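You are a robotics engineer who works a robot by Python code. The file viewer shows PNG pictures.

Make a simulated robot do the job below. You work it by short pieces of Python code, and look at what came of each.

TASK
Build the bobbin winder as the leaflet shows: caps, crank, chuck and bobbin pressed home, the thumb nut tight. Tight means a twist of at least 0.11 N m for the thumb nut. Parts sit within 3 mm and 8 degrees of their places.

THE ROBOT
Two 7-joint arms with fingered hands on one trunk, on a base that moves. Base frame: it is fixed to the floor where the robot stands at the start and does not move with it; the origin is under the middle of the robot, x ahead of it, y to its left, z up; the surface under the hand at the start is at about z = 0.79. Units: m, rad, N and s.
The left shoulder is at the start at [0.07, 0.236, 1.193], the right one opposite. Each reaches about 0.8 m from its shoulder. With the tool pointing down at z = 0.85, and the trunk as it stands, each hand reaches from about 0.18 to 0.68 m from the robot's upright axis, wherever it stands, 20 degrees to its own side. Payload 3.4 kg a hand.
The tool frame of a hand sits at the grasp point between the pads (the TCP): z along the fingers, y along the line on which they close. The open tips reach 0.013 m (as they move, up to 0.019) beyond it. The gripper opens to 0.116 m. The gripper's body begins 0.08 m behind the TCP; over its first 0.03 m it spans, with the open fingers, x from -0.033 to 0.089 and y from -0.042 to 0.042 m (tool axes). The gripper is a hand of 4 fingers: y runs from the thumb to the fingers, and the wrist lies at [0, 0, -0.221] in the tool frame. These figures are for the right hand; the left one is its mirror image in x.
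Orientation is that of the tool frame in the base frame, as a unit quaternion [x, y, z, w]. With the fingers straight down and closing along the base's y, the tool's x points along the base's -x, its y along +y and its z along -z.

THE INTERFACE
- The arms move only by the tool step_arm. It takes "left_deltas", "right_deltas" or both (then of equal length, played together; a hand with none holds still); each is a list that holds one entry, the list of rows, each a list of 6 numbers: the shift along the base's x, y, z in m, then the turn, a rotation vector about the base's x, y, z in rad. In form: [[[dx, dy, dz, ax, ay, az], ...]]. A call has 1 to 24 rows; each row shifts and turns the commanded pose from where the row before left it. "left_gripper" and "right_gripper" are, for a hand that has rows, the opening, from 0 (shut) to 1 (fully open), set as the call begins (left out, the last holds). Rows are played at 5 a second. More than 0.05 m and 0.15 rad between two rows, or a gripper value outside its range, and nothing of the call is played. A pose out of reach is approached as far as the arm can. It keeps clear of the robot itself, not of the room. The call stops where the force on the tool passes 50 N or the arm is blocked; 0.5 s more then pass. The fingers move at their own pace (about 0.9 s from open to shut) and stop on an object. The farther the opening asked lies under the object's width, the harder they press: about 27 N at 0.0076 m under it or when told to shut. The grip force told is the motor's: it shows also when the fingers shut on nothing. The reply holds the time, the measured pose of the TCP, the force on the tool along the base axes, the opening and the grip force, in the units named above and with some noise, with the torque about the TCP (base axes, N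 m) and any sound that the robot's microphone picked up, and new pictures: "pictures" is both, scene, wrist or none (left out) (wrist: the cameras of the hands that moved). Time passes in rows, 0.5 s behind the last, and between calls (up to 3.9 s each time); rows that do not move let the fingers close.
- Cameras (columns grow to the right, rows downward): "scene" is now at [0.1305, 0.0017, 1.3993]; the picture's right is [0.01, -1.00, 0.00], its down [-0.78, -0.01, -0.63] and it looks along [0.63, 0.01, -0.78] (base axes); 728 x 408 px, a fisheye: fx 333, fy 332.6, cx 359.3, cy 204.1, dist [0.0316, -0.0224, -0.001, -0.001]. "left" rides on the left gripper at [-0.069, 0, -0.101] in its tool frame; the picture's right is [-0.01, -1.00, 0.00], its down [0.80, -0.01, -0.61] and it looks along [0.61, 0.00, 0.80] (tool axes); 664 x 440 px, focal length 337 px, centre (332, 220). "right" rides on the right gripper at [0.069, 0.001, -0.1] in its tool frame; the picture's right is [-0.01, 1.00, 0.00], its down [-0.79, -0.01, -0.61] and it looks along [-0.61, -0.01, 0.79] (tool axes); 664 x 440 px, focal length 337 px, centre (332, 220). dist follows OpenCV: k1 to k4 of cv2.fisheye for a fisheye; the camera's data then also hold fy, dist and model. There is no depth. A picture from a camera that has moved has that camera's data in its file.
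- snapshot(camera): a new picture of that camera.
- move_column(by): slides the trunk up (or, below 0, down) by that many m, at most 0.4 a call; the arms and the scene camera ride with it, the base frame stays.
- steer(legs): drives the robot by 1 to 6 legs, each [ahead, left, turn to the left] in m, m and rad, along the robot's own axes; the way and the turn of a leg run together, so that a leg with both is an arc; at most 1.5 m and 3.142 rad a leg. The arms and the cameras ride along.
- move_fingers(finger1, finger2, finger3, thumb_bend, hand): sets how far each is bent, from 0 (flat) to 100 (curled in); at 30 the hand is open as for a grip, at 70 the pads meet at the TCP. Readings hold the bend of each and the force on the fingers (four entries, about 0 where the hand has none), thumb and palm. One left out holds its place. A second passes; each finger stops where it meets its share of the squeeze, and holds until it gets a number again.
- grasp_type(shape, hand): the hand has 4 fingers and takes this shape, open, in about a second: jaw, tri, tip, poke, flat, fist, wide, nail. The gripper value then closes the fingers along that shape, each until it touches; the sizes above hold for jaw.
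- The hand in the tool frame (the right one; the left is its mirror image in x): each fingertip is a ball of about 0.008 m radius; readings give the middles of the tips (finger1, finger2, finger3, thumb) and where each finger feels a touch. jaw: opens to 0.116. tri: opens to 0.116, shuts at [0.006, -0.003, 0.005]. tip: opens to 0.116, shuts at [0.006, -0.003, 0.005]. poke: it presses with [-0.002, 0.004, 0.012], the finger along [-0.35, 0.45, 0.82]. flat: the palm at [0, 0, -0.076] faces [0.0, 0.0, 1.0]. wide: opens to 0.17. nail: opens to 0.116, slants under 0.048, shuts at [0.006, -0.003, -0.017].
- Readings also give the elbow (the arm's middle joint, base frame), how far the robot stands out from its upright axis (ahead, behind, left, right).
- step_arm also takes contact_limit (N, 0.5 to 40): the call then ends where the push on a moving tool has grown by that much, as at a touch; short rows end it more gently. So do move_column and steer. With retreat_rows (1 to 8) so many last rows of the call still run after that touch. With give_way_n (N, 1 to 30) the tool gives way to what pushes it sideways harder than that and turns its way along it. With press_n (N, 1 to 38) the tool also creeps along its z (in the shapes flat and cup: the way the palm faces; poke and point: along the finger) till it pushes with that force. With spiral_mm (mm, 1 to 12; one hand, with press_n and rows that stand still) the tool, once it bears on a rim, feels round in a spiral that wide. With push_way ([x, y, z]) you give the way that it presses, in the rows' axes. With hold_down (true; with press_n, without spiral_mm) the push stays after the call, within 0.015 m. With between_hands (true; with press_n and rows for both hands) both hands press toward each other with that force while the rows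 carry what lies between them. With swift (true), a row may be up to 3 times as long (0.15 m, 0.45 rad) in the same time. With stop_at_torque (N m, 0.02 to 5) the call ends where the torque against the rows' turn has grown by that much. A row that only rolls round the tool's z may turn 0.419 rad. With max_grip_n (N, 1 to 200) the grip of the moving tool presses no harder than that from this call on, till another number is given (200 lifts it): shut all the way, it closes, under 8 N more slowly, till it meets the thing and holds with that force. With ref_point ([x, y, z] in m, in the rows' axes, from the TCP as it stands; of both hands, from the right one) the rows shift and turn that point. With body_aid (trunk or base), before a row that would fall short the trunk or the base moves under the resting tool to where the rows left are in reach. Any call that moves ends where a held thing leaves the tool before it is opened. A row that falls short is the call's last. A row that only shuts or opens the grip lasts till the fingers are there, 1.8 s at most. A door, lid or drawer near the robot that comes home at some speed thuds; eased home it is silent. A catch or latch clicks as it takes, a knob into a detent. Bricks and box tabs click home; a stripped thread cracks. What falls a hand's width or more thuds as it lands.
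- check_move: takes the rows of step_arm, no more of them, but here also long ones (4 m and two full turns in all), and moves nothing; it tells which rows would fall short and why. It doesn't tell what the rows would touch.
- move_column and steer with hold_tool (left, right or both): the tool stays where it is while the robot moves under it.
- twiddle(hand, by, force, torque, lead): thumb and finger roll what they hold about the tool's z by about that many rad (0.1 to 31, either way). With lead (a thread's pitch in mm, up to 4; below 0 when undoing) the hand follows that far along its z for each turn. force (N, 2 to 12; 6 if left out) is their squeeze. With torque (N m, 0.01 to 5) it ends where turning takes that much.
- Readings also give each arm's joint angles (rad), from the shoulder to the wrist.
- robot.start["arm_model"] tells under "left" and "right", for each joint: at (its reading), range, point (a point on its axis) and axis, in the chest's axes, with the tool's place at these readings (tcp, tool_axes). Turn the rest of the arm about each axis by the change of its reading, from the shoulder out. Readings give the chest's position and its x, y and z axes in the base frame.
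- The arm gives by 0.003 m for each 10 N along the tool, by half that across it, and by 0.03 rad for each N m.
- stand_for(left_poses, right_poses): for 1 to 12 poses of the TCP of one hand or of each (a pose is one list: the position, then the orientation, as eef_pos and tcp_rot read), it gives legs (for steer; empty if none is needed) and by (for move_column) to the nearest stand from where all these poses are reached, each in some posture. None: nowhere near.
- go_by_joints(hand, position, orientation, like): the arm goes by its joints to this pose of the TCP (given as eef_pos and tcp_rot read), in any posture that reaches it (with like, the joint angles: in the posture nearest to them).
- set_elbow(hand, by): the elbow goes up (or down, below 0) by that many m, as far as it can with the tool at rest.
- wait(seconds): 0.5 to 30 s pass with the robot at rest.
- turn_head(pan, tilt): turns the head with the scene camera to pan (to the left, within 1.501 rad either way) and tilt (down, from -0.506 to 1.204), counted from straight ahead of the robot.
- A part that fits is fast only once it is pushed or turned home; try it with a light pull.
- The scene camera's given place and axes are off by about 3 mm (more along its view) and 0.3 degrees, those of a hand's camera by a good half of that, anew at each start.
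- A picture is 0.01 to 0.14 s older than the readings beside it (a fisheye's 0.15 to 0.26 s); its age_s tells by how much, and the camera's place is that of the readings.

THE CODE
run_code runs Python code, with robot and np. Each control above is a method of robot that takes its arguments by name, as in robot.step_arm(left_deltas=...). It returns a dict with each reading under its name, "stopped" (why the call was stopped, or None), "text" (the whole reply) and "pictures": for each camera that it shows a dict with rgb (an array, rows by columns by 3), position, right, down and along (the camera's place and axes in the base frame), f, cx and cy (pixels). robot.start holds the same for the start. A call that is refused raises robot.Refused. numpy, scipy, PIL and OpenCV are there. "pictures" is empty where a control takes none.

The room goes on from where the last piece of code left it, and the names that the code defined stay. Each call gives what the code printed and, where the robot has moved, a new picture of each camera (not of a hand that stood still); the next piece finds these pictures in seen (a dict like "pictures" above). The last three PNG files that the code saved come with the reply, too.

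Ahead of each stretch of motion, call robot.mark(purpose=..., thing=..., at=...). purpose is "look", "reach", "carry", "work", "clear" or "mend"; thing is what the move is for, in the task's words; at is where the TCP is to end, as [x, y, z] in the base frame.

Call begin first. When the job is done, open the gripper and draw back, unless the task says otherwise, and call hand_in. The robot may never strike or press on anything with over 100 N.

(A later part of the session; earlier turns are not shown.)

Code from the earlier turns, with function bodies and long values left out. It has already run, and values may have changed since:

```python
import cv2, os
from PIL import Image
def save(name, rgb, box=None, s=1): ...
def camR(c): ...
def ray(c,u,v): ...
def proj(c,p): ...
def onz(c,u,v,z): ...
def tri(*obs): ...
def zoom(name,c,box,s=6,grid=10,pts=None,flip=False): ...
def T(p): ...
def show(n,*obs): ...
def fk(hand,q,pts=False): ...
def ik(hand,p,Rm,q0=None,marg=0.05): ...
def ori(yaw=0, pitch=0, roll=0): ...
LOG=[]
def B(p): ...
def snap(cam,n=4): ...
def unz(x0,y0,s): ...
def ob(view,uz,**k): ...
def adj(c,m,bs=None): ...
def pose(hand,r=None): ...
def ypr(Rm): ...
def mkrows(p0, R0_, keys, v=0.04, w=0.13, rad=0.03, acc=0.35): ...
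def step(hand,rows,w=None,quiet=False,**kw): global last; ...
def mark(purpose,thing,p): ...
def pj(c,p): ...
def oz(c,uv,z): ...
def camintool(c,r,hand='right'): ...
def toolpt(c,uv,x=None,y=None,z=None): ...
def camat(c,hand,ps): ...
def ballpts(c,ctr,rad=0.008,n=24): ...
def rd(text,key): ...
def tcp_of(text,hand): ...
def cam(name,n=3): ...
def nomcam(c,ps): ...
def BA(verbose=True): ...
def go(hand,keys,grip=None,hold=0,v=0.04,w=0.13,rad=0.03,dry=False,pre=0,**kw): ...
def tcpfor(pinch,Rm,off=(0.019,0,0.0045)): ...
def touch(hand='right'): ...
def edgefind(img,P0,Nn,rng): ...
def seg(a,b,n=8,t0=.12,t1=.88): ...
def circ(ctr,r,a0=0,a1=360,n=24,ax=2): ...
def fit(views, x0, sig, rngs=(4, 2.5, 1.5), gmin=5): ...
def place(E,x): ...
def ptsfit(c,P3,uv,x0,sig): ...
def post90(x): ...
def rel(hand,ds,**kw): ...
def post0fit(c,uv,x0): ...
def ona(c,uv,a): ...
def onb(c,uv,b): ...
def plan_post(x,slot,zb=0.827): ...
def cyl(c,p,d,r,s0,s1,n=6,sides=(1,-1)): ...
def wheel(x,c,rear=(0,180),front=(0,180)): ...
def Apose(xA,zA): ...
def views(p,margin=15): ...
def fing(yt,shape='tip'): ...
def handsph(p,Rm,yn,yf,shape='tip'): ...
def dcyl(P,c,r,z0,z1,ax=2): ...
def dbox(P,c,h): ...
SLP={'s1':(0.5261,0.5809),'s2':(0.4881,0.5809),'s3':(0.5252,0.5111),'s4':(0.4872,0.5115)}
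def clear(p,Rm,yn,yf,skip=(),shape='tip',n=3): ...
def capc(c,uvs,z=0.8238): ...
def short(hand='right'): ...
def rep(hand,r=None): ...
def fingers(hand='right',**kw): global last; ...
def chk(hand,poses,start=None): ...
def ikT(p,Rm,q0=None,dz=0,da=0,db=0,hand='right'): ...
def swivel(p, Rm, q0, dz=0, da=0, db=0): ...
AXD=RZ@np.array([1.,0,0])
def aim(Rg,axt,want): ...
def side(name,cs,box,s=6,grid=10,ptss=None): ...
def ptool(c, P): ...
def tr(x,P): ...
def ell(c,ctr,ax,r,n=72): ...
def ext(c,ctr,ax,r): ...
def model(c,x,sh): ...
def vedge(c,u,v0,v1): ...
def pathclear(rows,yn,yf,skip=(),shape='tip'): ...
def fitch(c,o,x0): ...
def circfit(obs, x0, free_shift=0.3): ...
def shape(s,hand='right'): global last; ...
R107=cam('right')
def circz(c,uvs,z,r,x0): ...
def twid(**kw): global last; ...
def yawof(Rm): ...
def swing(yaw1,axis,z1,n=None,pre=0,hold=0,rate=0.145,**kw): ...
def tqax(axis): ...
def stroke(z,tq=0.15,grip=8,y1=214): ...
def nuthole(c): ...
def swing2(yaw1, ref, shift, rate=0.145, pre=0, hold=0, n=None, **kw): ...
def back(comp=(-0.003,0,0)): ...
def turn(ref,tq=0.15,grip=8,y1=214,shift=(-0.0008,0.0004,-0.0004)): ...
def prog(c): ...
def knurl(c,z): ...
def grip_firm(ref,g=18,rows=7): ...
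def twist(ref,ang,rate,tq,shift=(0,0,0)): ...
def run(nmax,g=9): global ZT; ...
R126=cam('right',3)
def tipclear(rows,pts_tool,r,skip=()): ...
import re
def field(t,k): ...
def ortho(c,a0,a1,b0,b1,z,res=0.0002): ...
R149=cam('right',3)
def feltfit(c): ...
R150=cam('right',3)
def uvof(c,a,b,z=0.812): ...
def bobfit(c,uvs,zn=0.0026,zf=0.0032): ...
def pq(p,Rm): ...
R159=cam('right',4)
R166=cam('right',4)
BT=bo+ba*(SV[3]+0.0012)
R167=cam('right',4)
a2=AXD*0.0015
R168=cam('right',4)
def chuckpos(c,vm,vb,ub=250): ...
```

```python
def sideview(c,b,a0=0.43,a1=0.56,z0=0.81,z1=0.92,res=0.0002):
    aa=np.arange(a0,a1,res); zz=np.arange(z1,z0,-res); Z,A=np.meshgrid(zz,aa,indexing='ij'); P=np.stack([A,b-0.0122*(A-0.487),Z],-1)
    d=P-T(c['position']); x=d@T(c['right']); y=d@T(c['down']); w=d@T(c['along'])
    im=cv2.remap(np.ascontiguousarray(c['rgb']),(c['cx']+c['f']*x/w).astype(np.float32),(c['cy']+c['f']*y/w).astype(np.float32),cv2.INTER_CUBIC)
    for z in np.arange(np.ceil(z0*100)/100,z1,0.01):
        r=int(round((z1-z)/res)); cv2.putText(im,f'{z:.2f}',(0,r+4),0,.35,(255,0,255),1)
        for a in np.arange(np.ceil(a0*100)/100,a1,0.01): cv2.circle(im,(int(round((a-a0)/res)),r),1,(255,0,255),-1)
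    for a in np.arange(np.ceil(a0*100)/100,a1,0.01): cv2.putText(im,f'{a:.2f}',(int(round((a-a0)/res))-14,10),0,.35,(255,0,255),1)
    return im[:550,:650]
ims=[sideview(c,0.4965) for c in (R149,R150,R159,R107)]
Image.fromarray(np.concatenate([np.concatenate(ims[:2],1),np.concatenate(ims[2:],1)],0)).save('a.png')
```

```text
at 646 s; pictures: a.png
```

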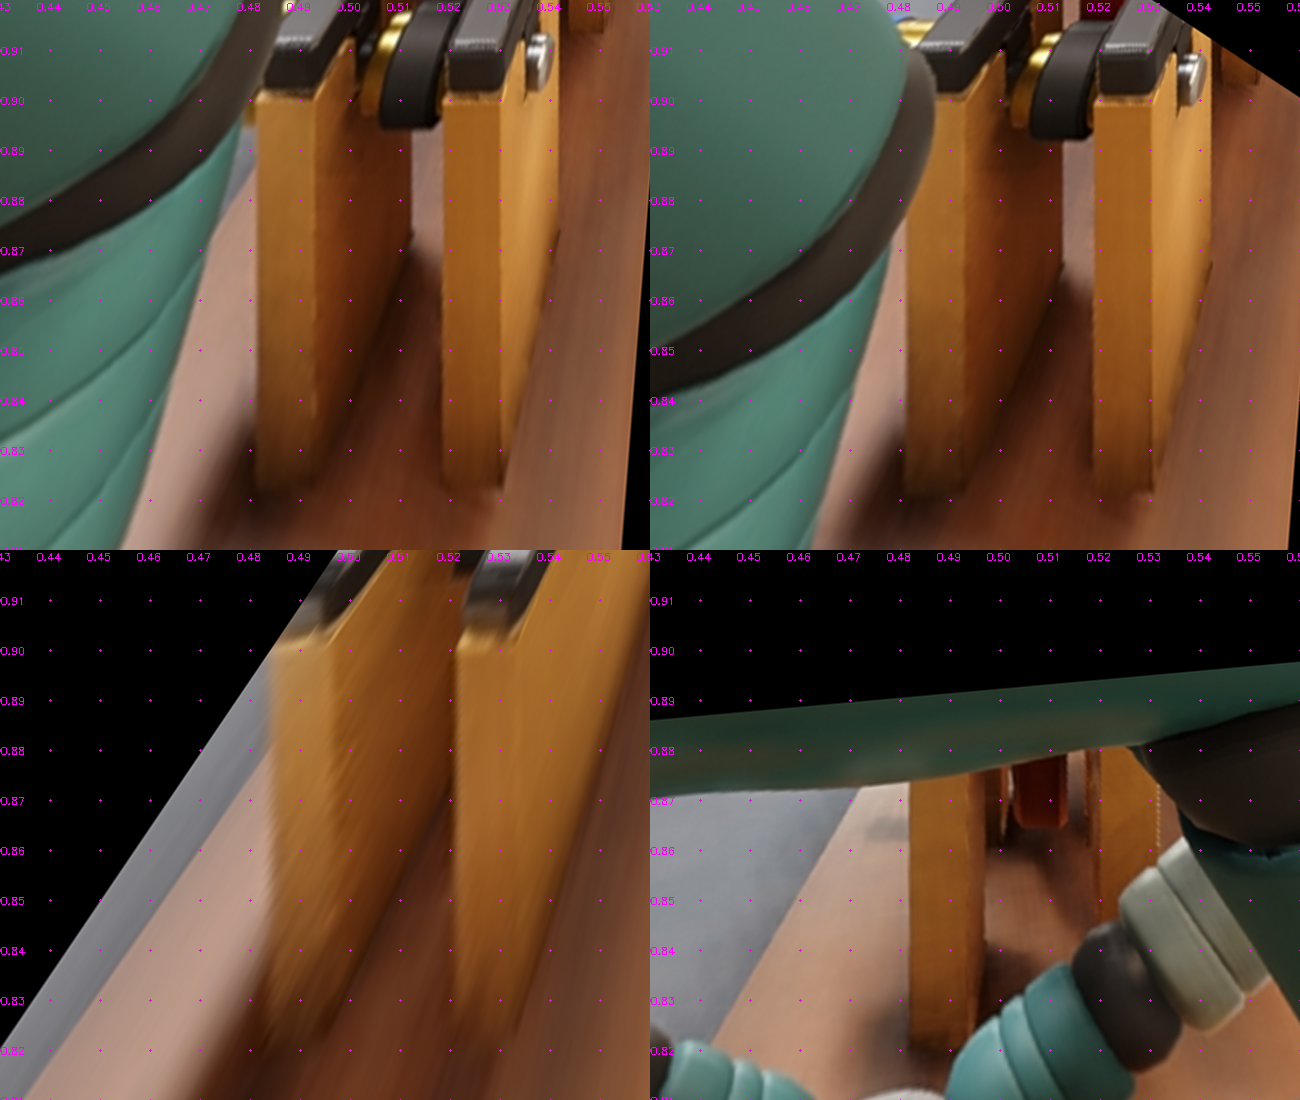

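```python
rel('right',[-AXD*0.0015]*4,contact_limit=4); touch()
R169=cam('right',4)
side('a.png',[R168,R169],(280,225,380,400),6)
```

```text
t=647.6 right p=[0.4136 0.513  0.8753] ypr=[-1.2 -1.1 -0.2] F=[ 0.2 -0.3  0. ] Tq=[-0.03  0.03  0.02] w=0.0004 g=8.1 ff=[4.2, 5.3, 5.1, 0.0, 4.4, 0.1] stop= []
[[0.019, 0.0077, -0.0186], [-0.0193, 0.008, -0.0177], [-0.0186, -0.0078, -0.0181], [0.019, -0.0083, -0.018]] ['right_touch: [[0.0185, 0.0035, -0.0105], [-0.0217, 0.0038, -0.0114], [-0.0234, -0.004, -0.0108], [0.0189, -0.0034, -0.0099]]']
at 648 s; pictures: scene, right, a.png
```

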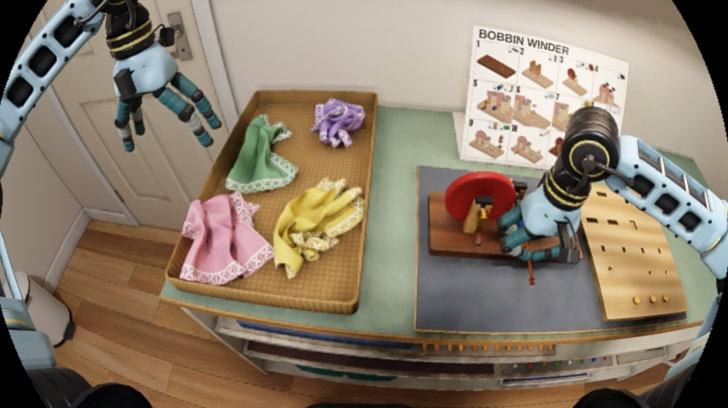

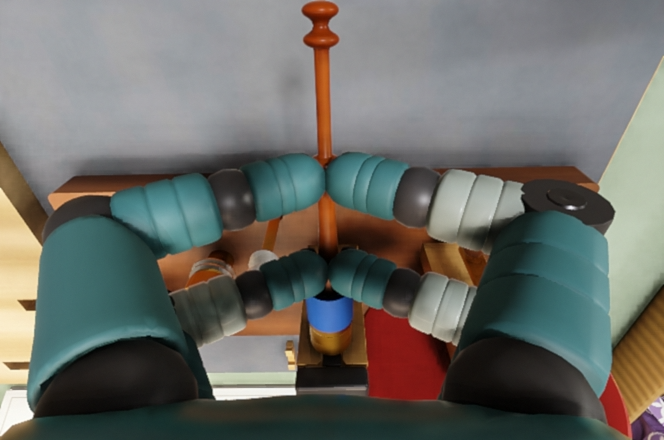

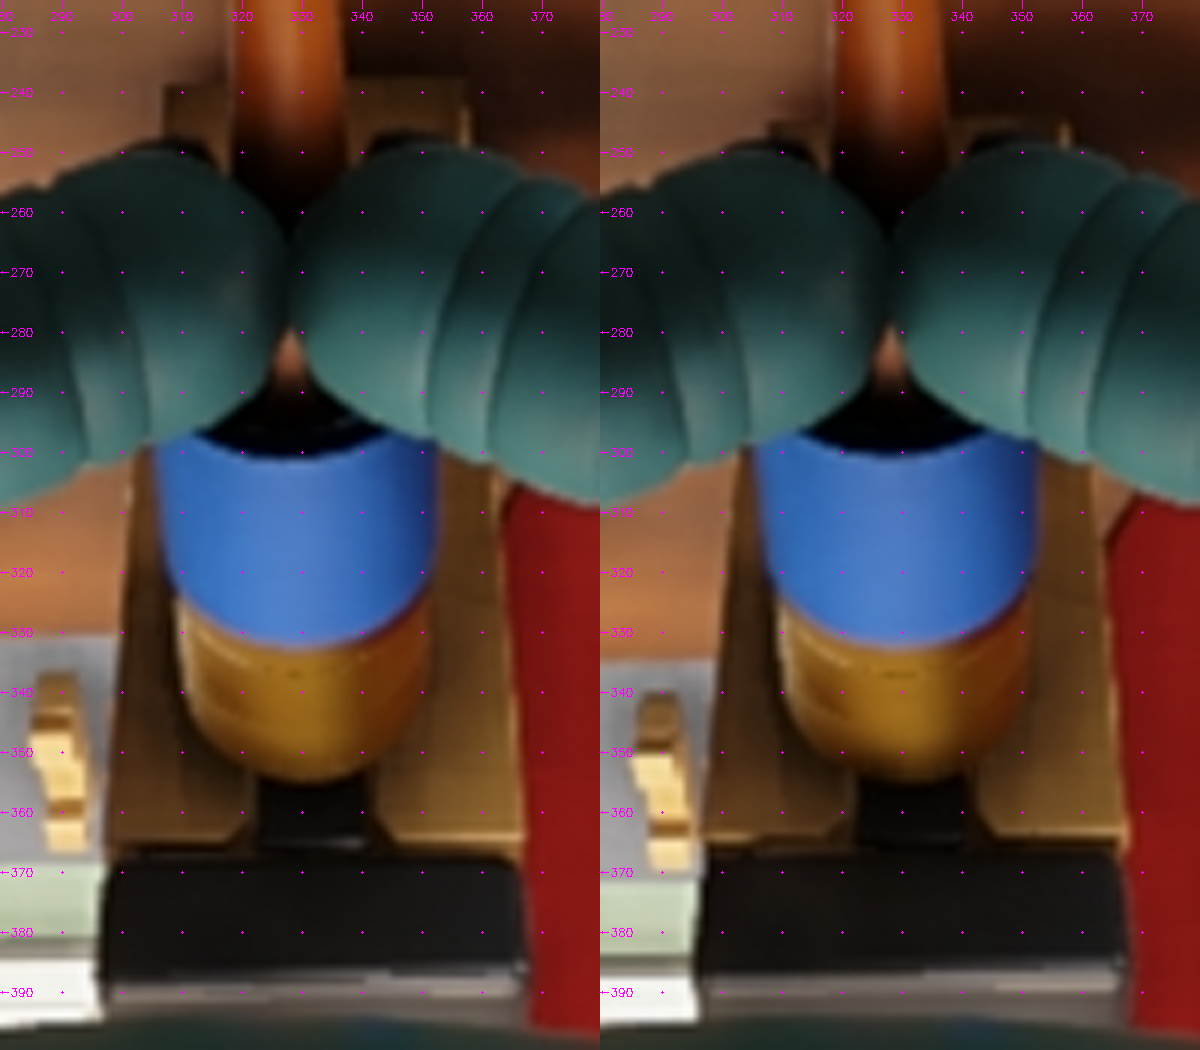

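```python
for c,vf,vt,vm,vb in ((R167,None,373,311.5,340.3),(R168,238.3,364.3,301,330.6),(R169,244.6,364.5,300.9,334.7)):
    be=oz(c,(290,vb),0.821)[0]
    print('foot',None if vf is None else round(oz(c,(332,vf),0.821)[0]-be,4),'top',round(oz(c,(332,vt),0.8995)[0]-be,4),'mouth',round(oz(c,(329,vm),0.8978)[0]-be,4),'back edge',round(be,4))
p,Rm=pose('right')
for w_ in (0.016,0.02): print(clear(p,Rm,w_,w_,shape='nail',n=3))
```

```text
foot None top -0.091 mouth -0.1298 back edge 0.5721
foot -0.0896 top -0.0858 mouth -0.1237 back edge 0.5716
foot -0.0886 top -0.0911 mouth -0.1283 back edge 0.5692
[(4.2, 'chuck', 'far-'), (21.0, 'guide', 'far-'), (21.1, 'hub', 'far+')]
[(6.6, 'chuck', 'far-'), (19.5, 'guide', 'far-'), (20.3, 'hub', 'far+')]
at 648 s; pictures: none, as the robot has not moved
```

```python
ims=[ortho(c,0.435,0.545,0.485,0.54,0.888,res=0.00012)[:915,:455] for c in (R126,R150,R159)]
Image.fromarray(np.concatenate(ims,1)).save('a.png')
print([ (v[0],v[3]) for v in views((0.506,0.5115,0.888)) if int(re.sub('\D','',v[0]))>82])
```

```text
code278:3: SyntaxWarning: invalid escape sequence '\D'
  print([ (v[0],v[3]) for v in views((0.506,0.5115,0.888)) if int(re.sub('\D','',v[0]))>82])
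[('R83', [0.401, 0.514, 1.017]), ('R90c', [0.432, 0.582, 0.992]), ('R91', [0.424, 0.578, 0.991]), ('R92', [0.423, 0.578, 0.99]), ('R97', [0.393, 0.511, 0.979]), ('R98', [0.399, 0.512, 0.98]), ('R99', [0.391, 0.512, 0.98]), ('R100', [0.391, 0.512, 0.98]), ('R149', [0.58, 0.394, 1.048]), ('R150', [0.582, 0.392, 1.025]), ('R152', [0.579, 0.391, 1.019]), ('R159', [0.602, 0.466, 1.049]), ('R166', [0.314, 0.517, 0.981]), ('R167', [0.342, 0.516, 0.978]), ('R168', [0.353, 0.517, 0.978]), ('R169', [0.349, 0.517, 0.976])]
at 648 s; pictures: a.png
```

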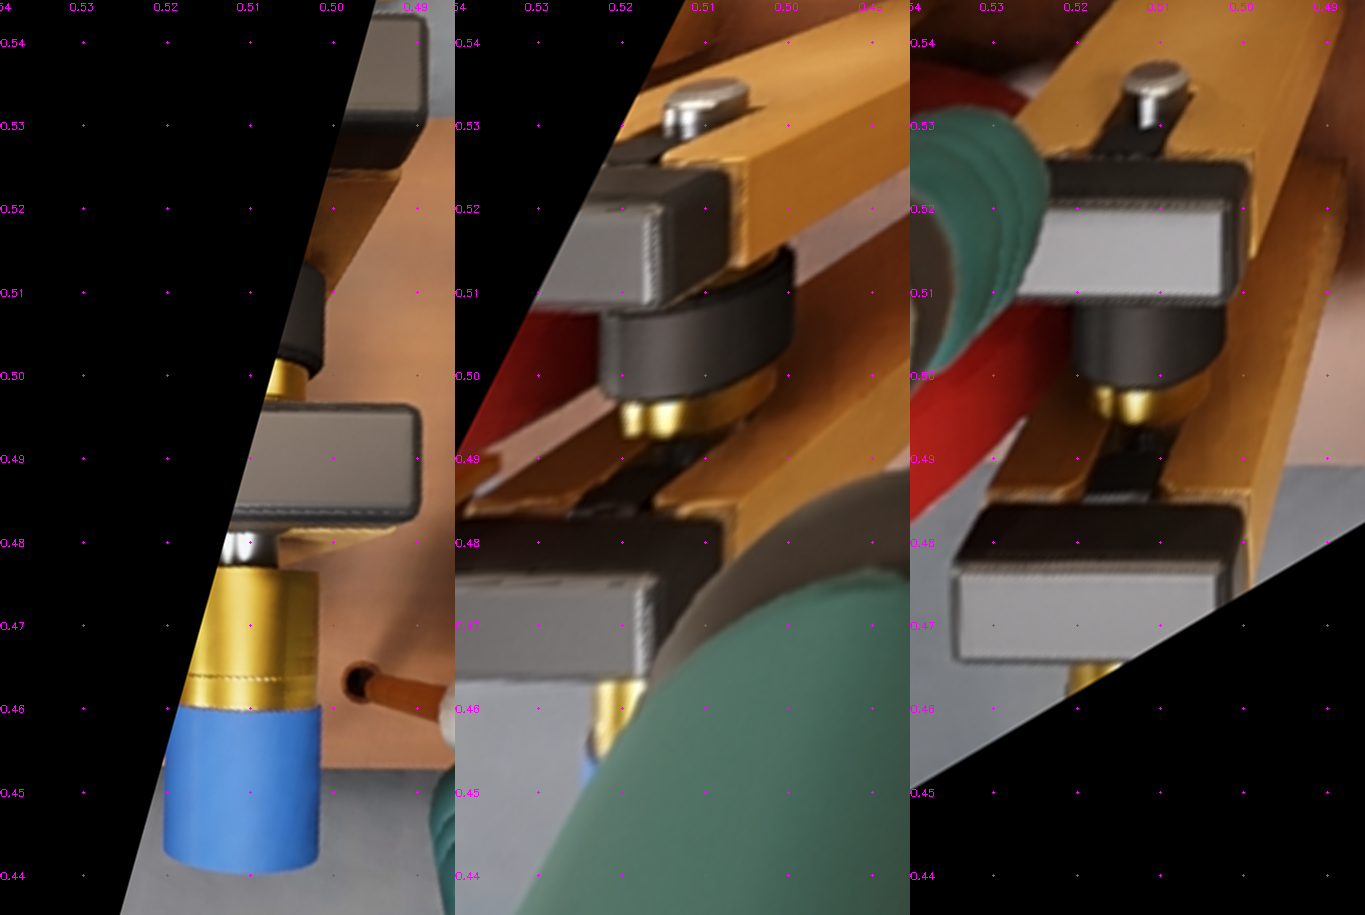

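```python
rel('right',[-AXD*0.0013]*4,contact_limit=3); touch()
R170=cam('right',4)
side('a.png',[R169,R170],(280,225,380,400),6)
```

```text
t=648.8 right p=[0.4071 0.511  0.8771] ypr=[-1.2 -1.2 -0.2] F=[0.7 0.9 0.3] Tq=[0.01 0.09 0.02] w=0.0004 g=7.5 ff=[4.5, 4.9, 4.8, 0.1, 4.8, 0.0] stop= []
[[0.019, 0.0077, -0.0186], [-0.0193, 0.008, -0.0177], [-0.0186, -0.0078, -0.0181], [0.019, -0.0083, -0.018]] ['right_touch: [[0.0191, 0.0039, -0.0099], [-0.0216, 0.0047, -0.0115], [-0.0237, -0.004, -0.0111], [0.0195, -0.0046, -0.0101]]']
at 649 s; pictures: scene, right, a.png
```

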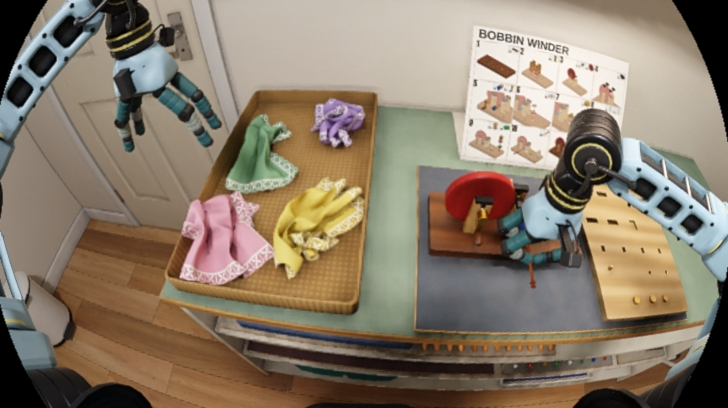

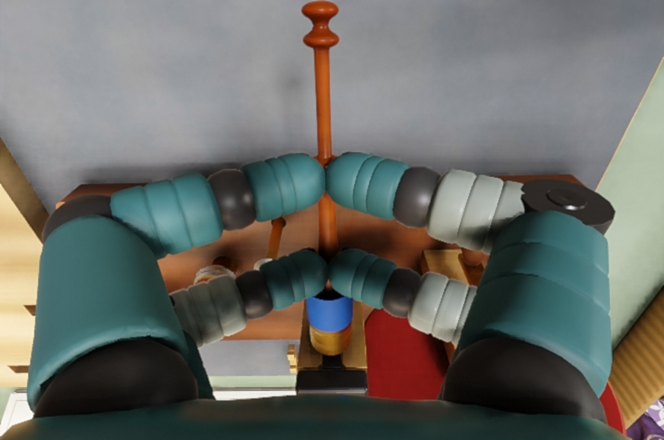

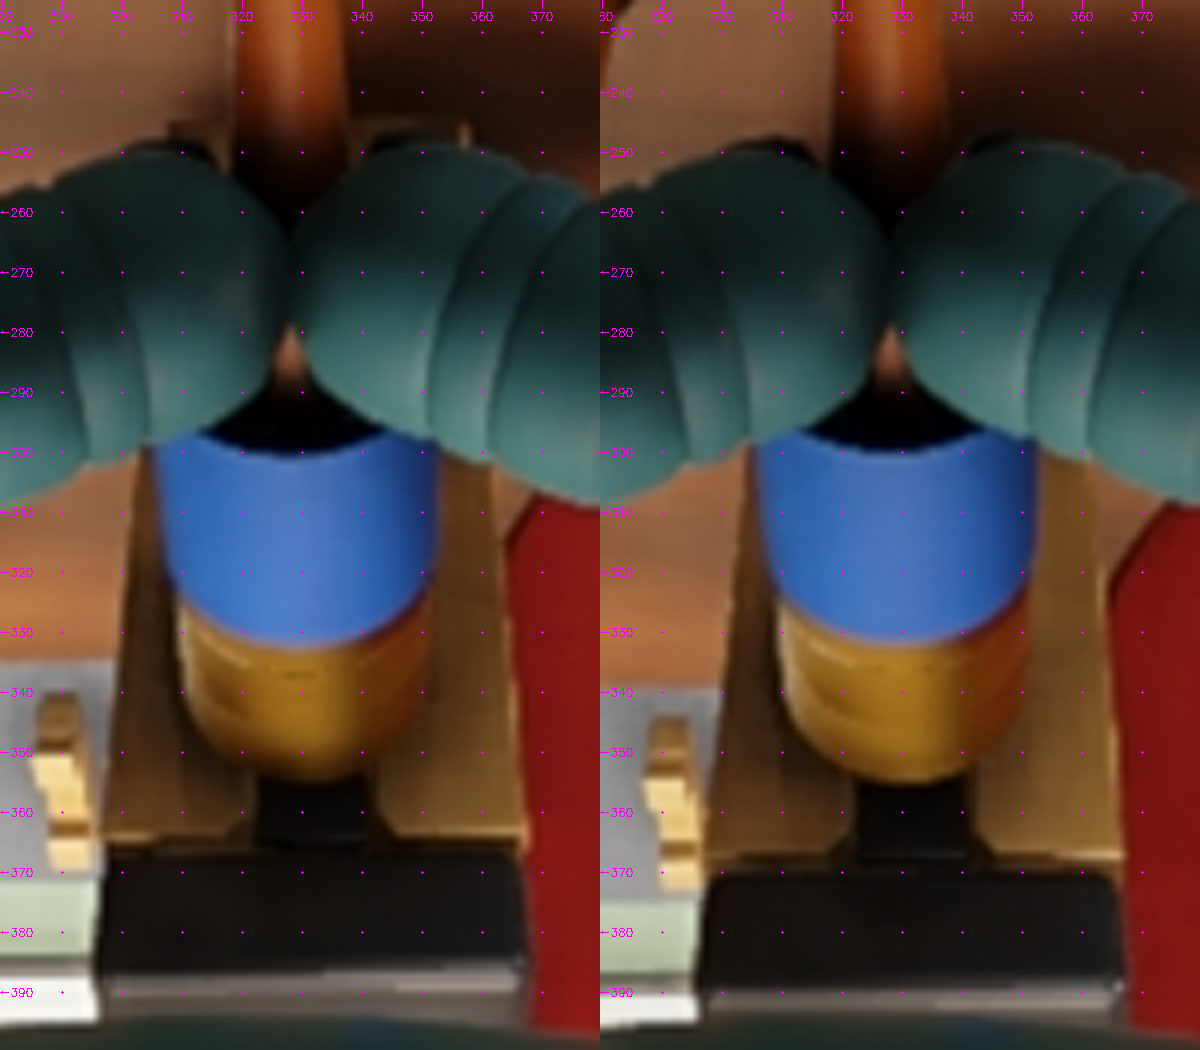

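```python
def state(c,vt,vm,vb):
    be=oz(c,(290,vb),0.821)[0]; t=oz(c,(332,vt),0.8995)[0]-be; m=oz(c,(329,vm),0.8978)[0]-be
    print('top',round(t,4),'(upright -0.091) mouth',round(m,4),'(centred -0.130) gap',round(t-m,4)); return t,m
t_,m_=state(R170,367.4,300.3,339.2)
dm=-0.130-m_; print(dm)
rel('right',[AXD*(dm*0.9/3)]*3,contact_limit=3); touch()
R171=cam('right',4)
side('a.png',[R170,R171],(280,225,380,400),6)
```

```text
top -0.0938 (upright -0.091) mouth -0.1343 (centred -0.130) gap 0.0406
0.004326750072940477
t=649.8 right p=[0.4112 0.5124 0.8759] ypr=[-1.2 -1.2 -0.2] F=[ 0.5 -0.2 -0.8] Tq=[-0.01  0.02  0.01] w=0.0004 g=7.8 ff=[4.5, 5.0, 5.2, 0.0, 4.7, 0.0] stop= []
[[0.019, 0.0077, -0.0186], [-0.0193, 0.008, -0.0177], [-0.0186, -0.0078, -0.0181], [0.019, -0.0083, -0.018]] ['right_touch: [[0.0187, 0.005, -0.0105], [-0.0218, 0.0041, -0.0114], [-0.0229, -0.0035, -0.0103], [0.0185, -0.0042, -0.0101]]']
at 650 s; pictures: scene, right, a.png
```

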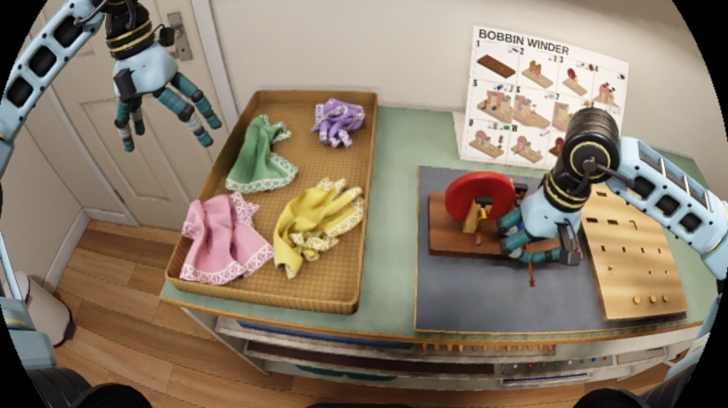

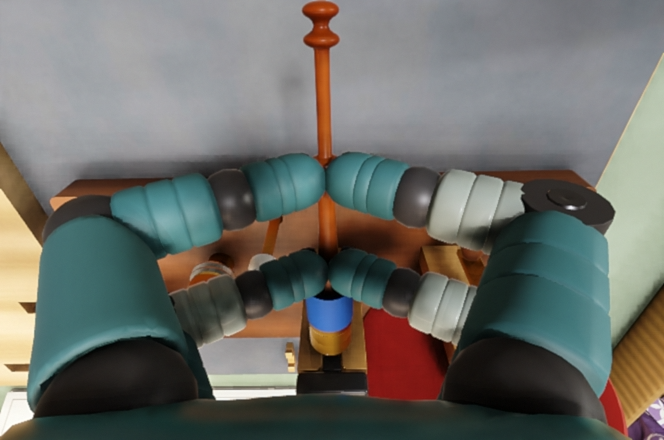

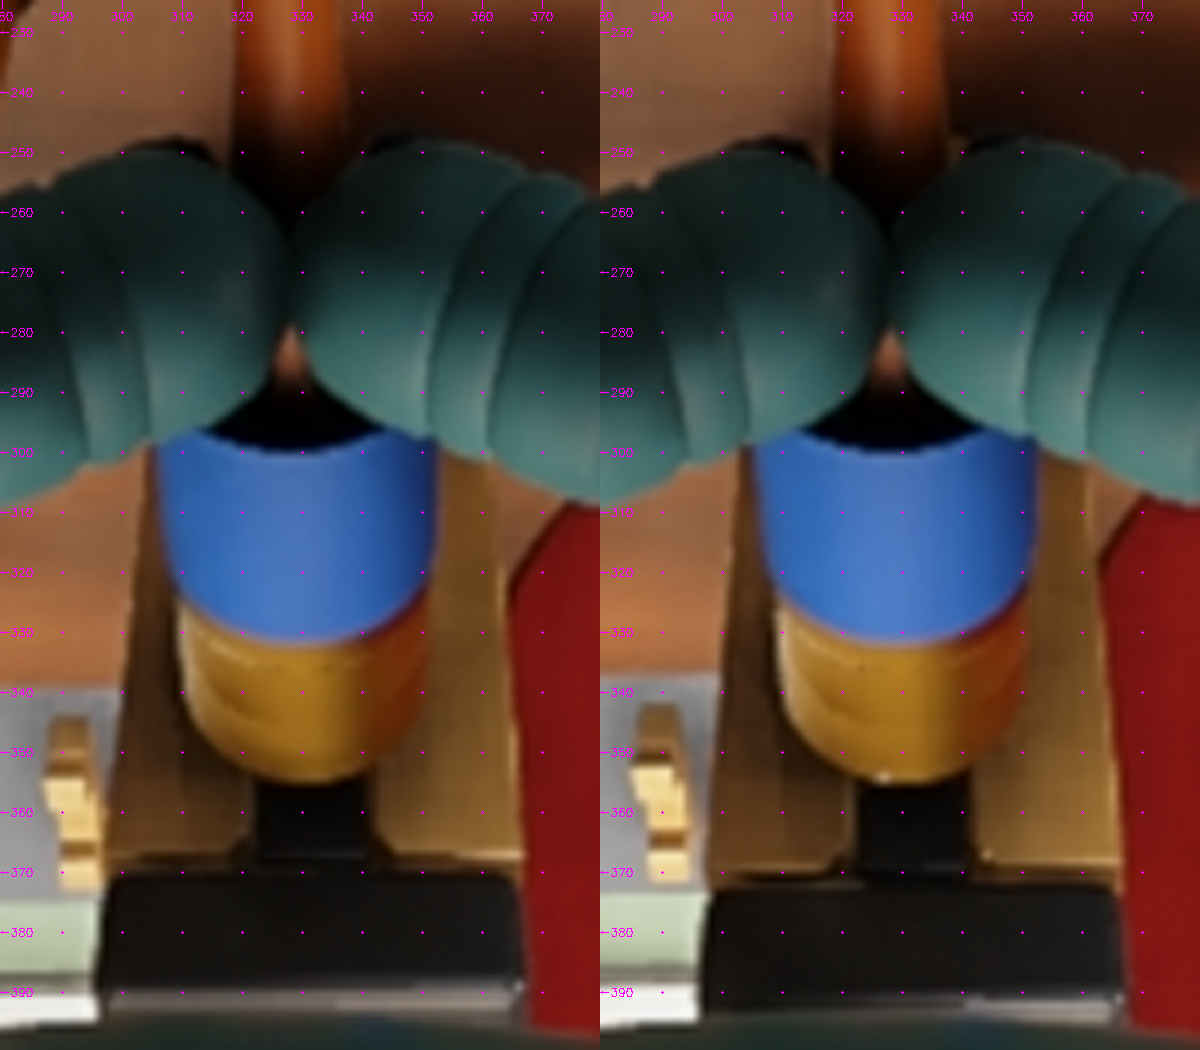

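```python
state(R171,369.0,300.3,336.7)
p,Rm=pose('right')
mark('clear','bobbin',p+[-0.012,0,0.03])
rel('right',[[0,0,0]]*4,w=0.022); touch()
R172=cam('right',4)
side('a.png',[R171,R172],(280,225,380,400),6)
side('b.png',[R171,R172],(280,0,380,200),4)
```

```text
top -0.0897 (upright -0.091) mouth -0.1308 (centred -0.130) gap 0.0411
t=651.6 right p=[0.4115 0.5123 0.8763] ypr=[-1.2 -1.1 -0.3] F=[-0.2  0.   0.5] Tq=[-0.01  0.01 -0.01] w=0.0231 g=0.0 ff=[0.0, 0.0, 0.1, 0.0, 0.0, 0.0] stop= []
[[0.0191, 0.0194, -0.0185], [-0.0182, 0.0185, -0.0185], [-0.0188, -0.0193, -0.0182], [0.0188, -0.0186, -0.0183]] []
at 652 s; pictures: scene, right, a.png, b.png
```

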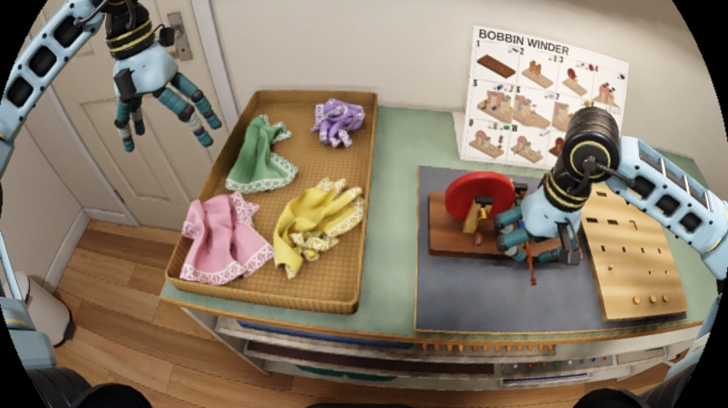

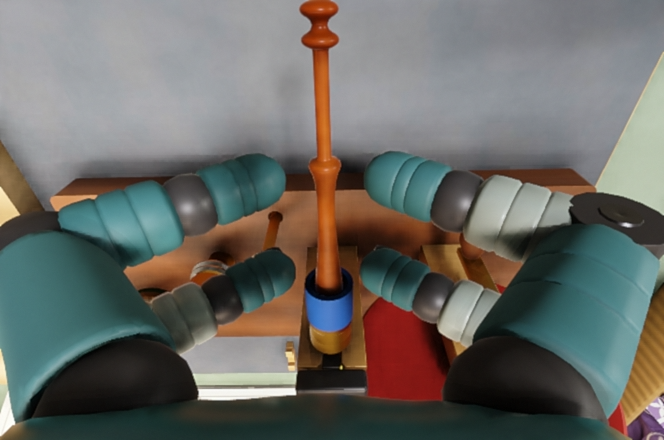

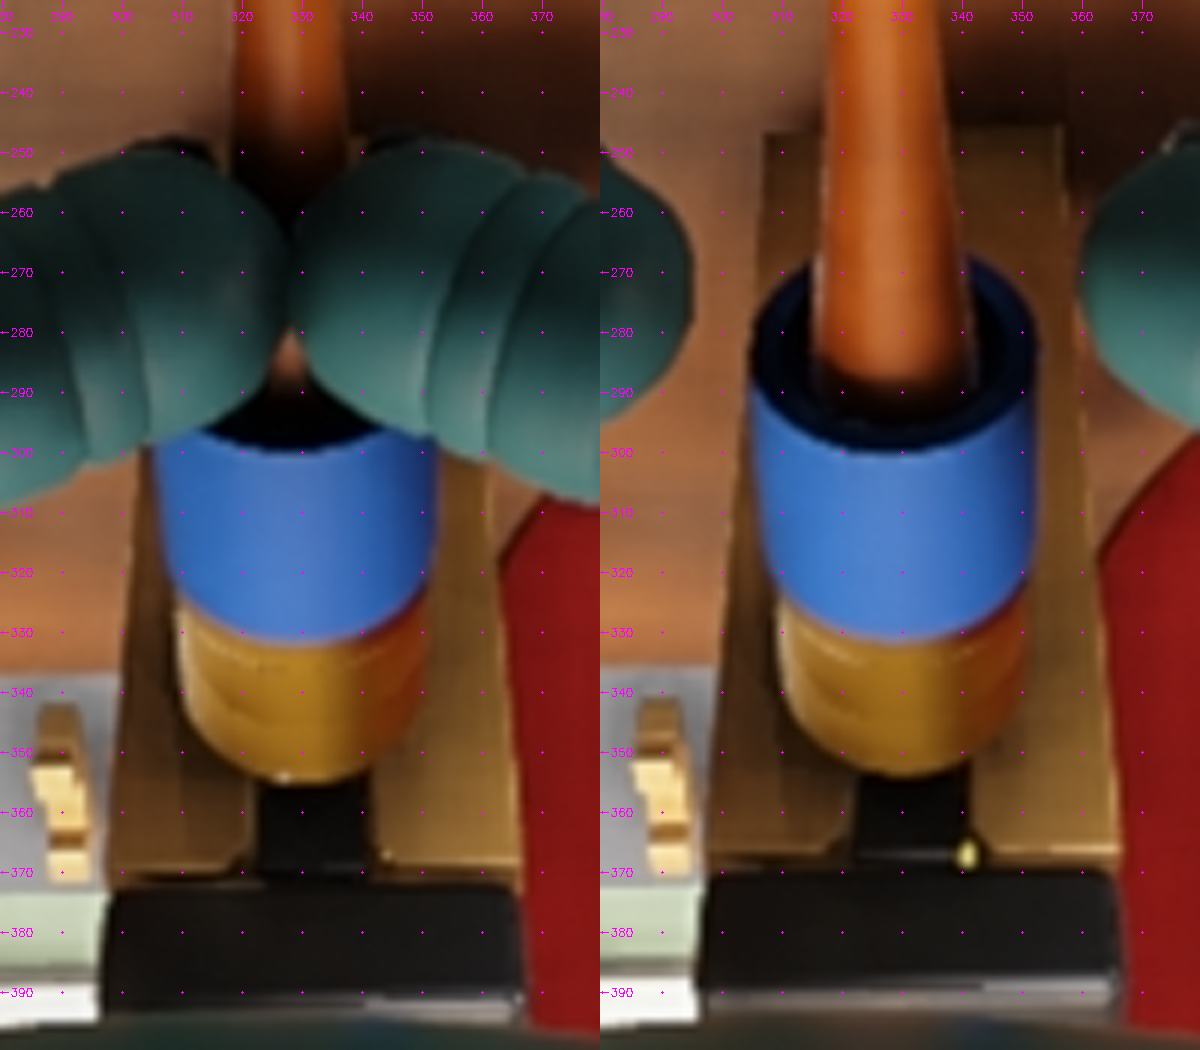

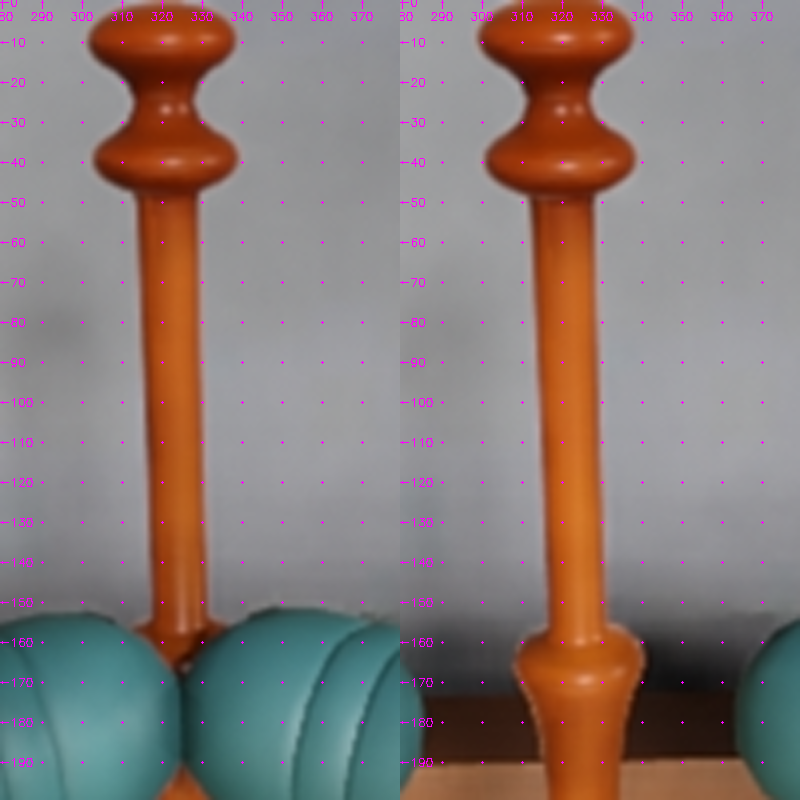

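```python
state(R172,366.8,300.3,335.6)
p,Rm=pose('right')
fin=np.array([0.385,0.46,1.0])
mark('clear','bobbin',fin)
rows,_,_=mkrows(p,Rm,[(p+[-0.006,0,0.045],None,0.025),(fin,ori(0,0))])
print(len(rows),robot.check_move(right_deltas=[rows.tolist()])['text'].split('\n')[0])
go('right',[(p+[-0.006,0,0.045],None,0.025)])
R173=cam('right',4)
go('right',[(fin,ori(0,0))],grip=0.116)
R174=cam('right',4); S5=cam('scene',8)
zoom('a.png',S5,(410,150,610,300),7,0)
Image.fromarray(R173['rgb']).save('b.png')
```

```text
top -0.0903 (upright -0.091) mouth -0.1302 (centred -0.130) gap 0.0399
7 every row is in reach
t=652.8 right p=[0.4066 0.5123 0.9225] ypr=[-1.2 -1.1 -0.3] F=[ 0.3 -0.2  0.4] Tq=[ 0.01 -0.02  0.01] w=0.0231 g=0.0 ff=[0.1, 0.0, 0.0, 0.0, 0.0, 0.0] stop= []
t=654.3 right p=[0.3844 0.4579 0.9995] ypr=[-0.2 -0.   0.2] F=[-0.2  0.3  0.7] Tq=[0.02 0.01 0.  ] w=0.1158 g=0.1 ff=[0.0, 0.0, 0.1, 0.0, 0.0, 0.1] stop= []
at 654 s; pictures: scene, right, a.png, b.png
```

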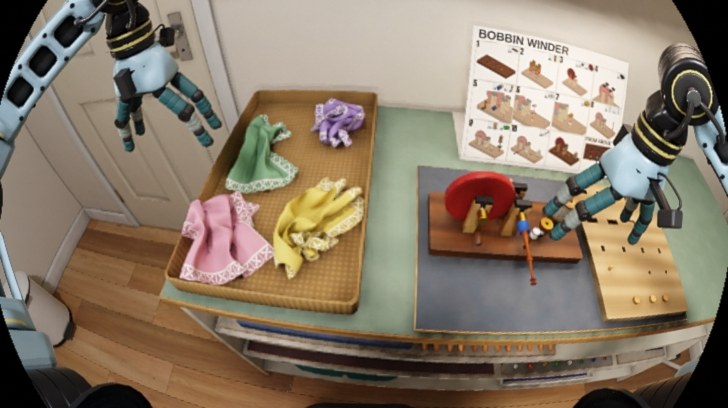

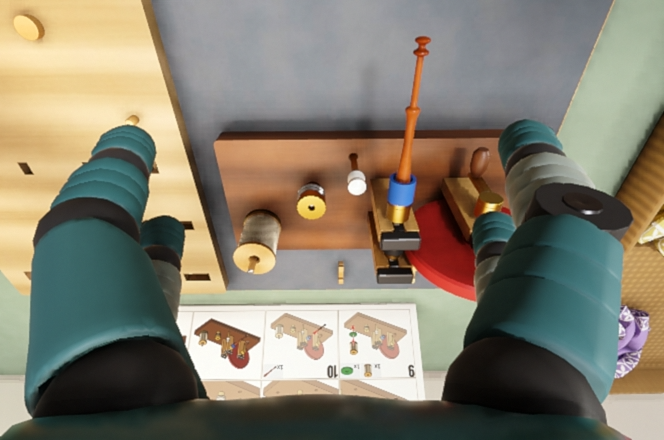

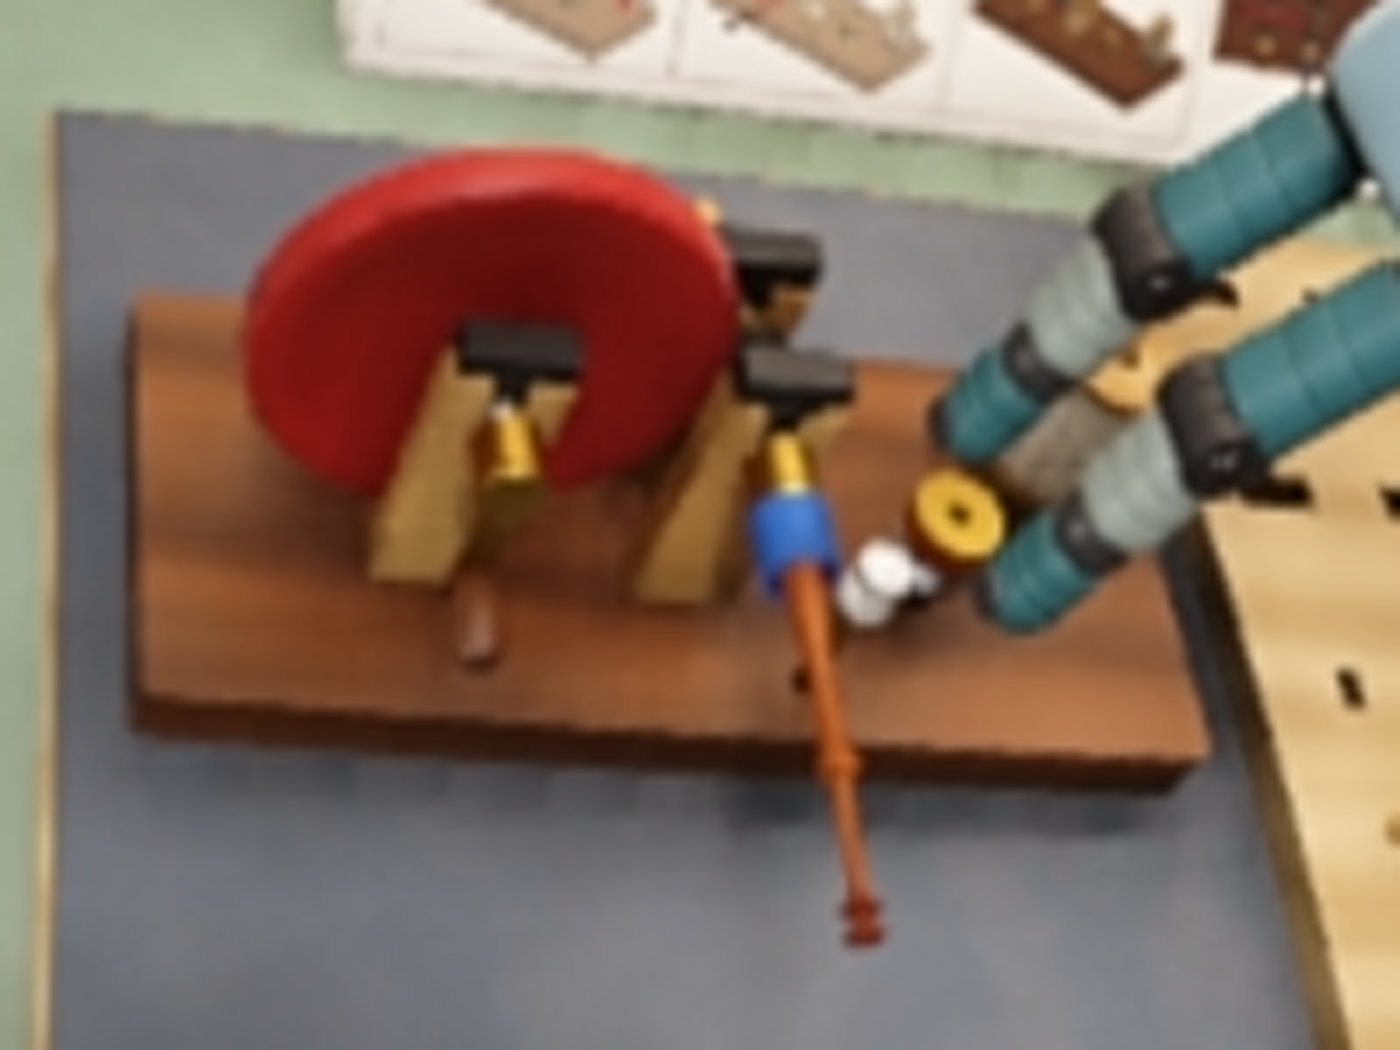

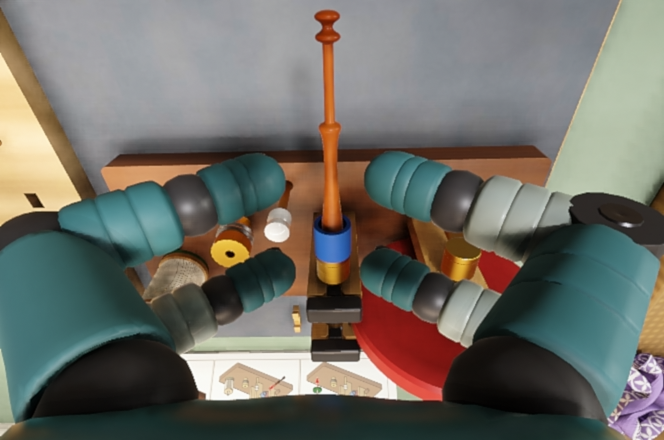

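```python
def capc(s,z=0.909):
    a,b=SLP[s][:2]; return [np.array([a+da+0.0122*db,b+db-0.0122*da,z]) for da in (-0.0055,0.0055) for db in (-0.014,0.014)]
exp=capc('s3')+capc('s4')+[np.array(q) for q in ((0.458,0.480,0.821),(0.458,0.480,0.873),(0.4906,0.441,0.852),(0.5325,0.3875,0.8922),(0.5325,0.3875,0.874),(0.443,0.512,0.888),(0.3555,0.513,0.888),(0.4413,0.3575,0.821))]
zoom('a.png',R174,(205,20,525,310),4,0,pts=[pj(R174,q) for q in exp])
zoom('b.png',R173,(290,200,380,375),6,10,pts=[pj(R173,q) for q in exp])
zoom('c.png',R174,(395,25,450,130),8,10)
r_=tri((R173,327.3,17.5),(R174,423,41.3),(S5,533.4,283.2)); print('head',T(r_[0]),r_[1])
r_=tri((R173,329.7,129),(R174,412.5,111.8),(S5,529.3,259)); print('collar',T(r_[0]),r_[1])
```

```text
head [0.3537 0.5127 0.8875] [[-3.7, -1.1], [1.4, 0.6], [-0.4, 0.0]]
collar [0.394  0.5121 0.8875] [[-2.8, -0.1], [1.4, 0.9], [-0.2, 0.3]]
at 654 s; pictures: a.png, b.png, c.png
```

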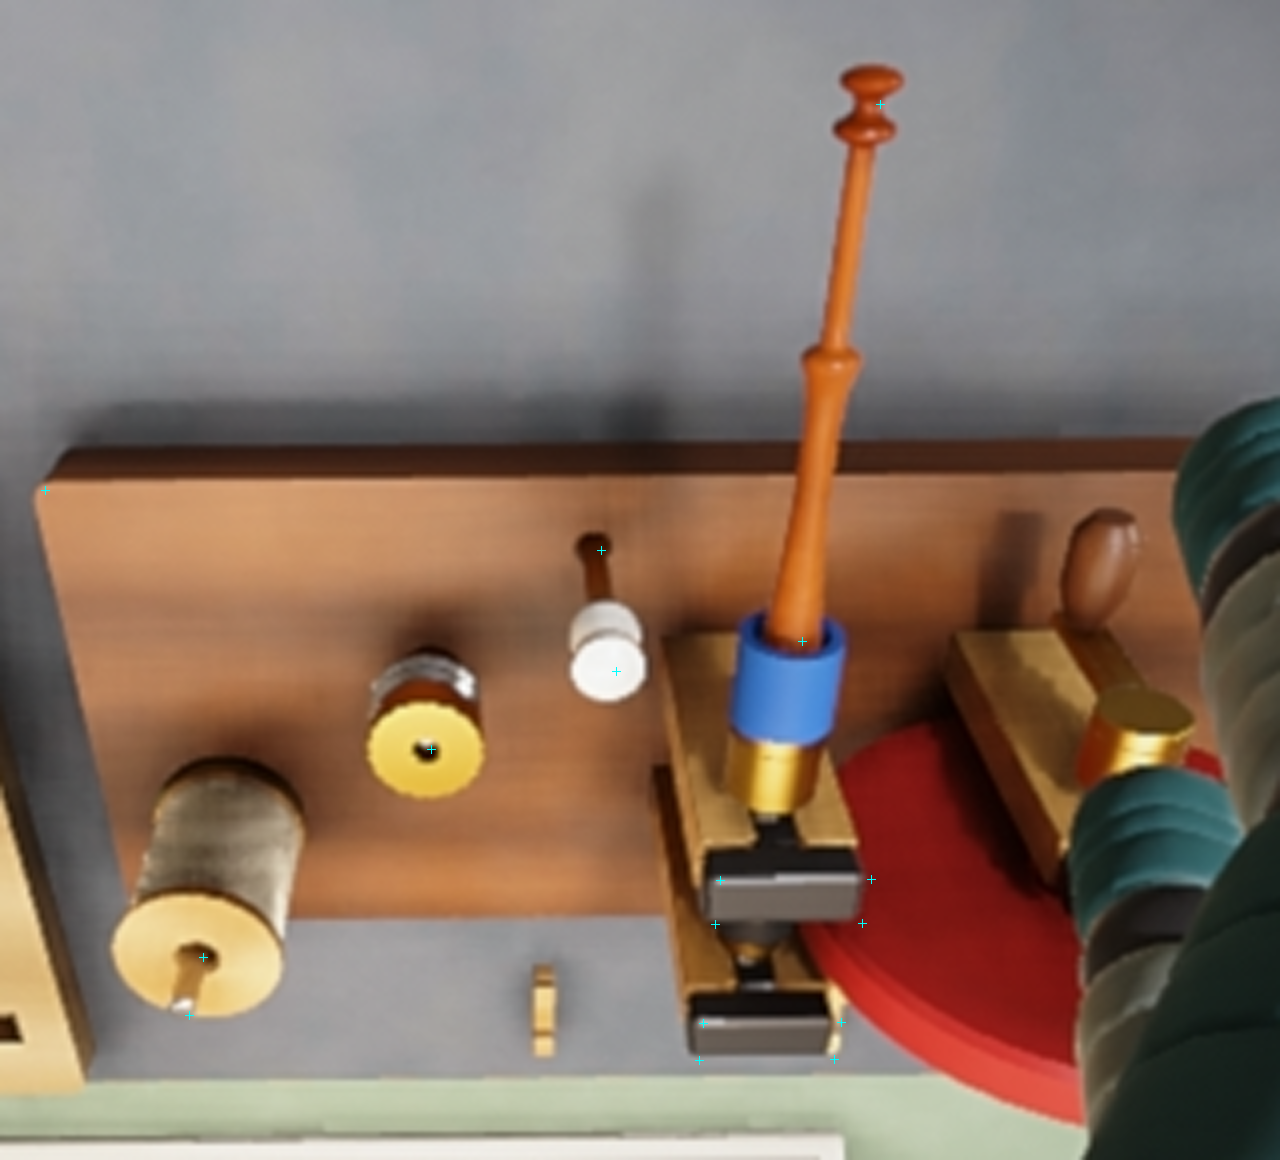

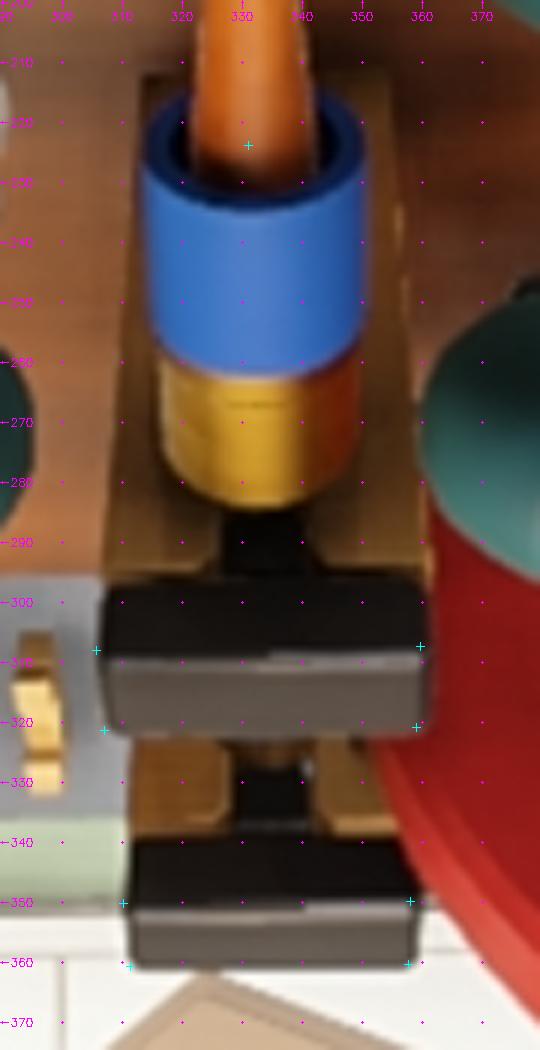

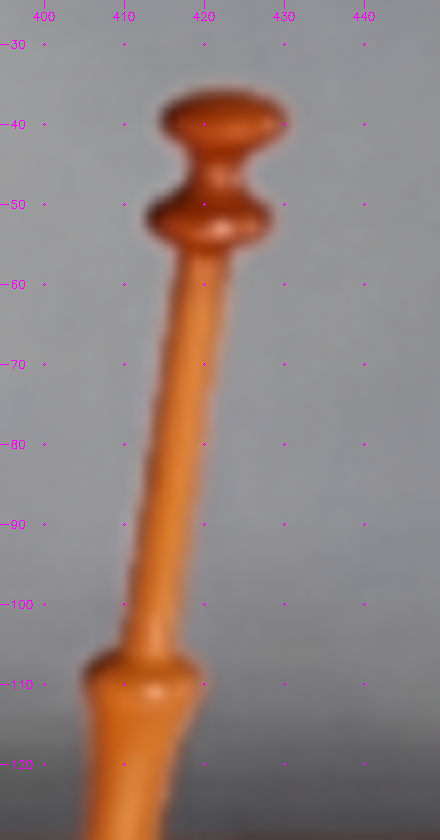

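```python
exp2=capc('s1')+capc('s2')+[np.array(q) for q in ((0.460,0.5814,0.888),(0.436,0.5817,0.853))]+[np.array([0.501,0.5807+0.06*np.cos(t),0.888+0.06*np.sin(t)]) for t in np.linspace(0,2*np.pi,12,endpoint=False)]
zoom('a.png',S5,(435,160,535,255),10,0,pts=[pj(S5,q) for q in exp2+capc('s4')+capc('s3')])
zoom('b.png',R174,(435,130,520,230),8,0,pts=[pj(R174,q) for q in exp2])
im=R174['rgb'].astype(float); im=np.clip(255*(im/255)**0.6,0,255).astype(np.uint8); zoom('c.png',im,(225,170,335,285),8,0)
print([l for t in LOG[-40:] for l in t.split('\n') if l.startswith('heard')])
```

```text
['heard: snap']
at 654 s; pictures: a.png, b.png, c.png
```

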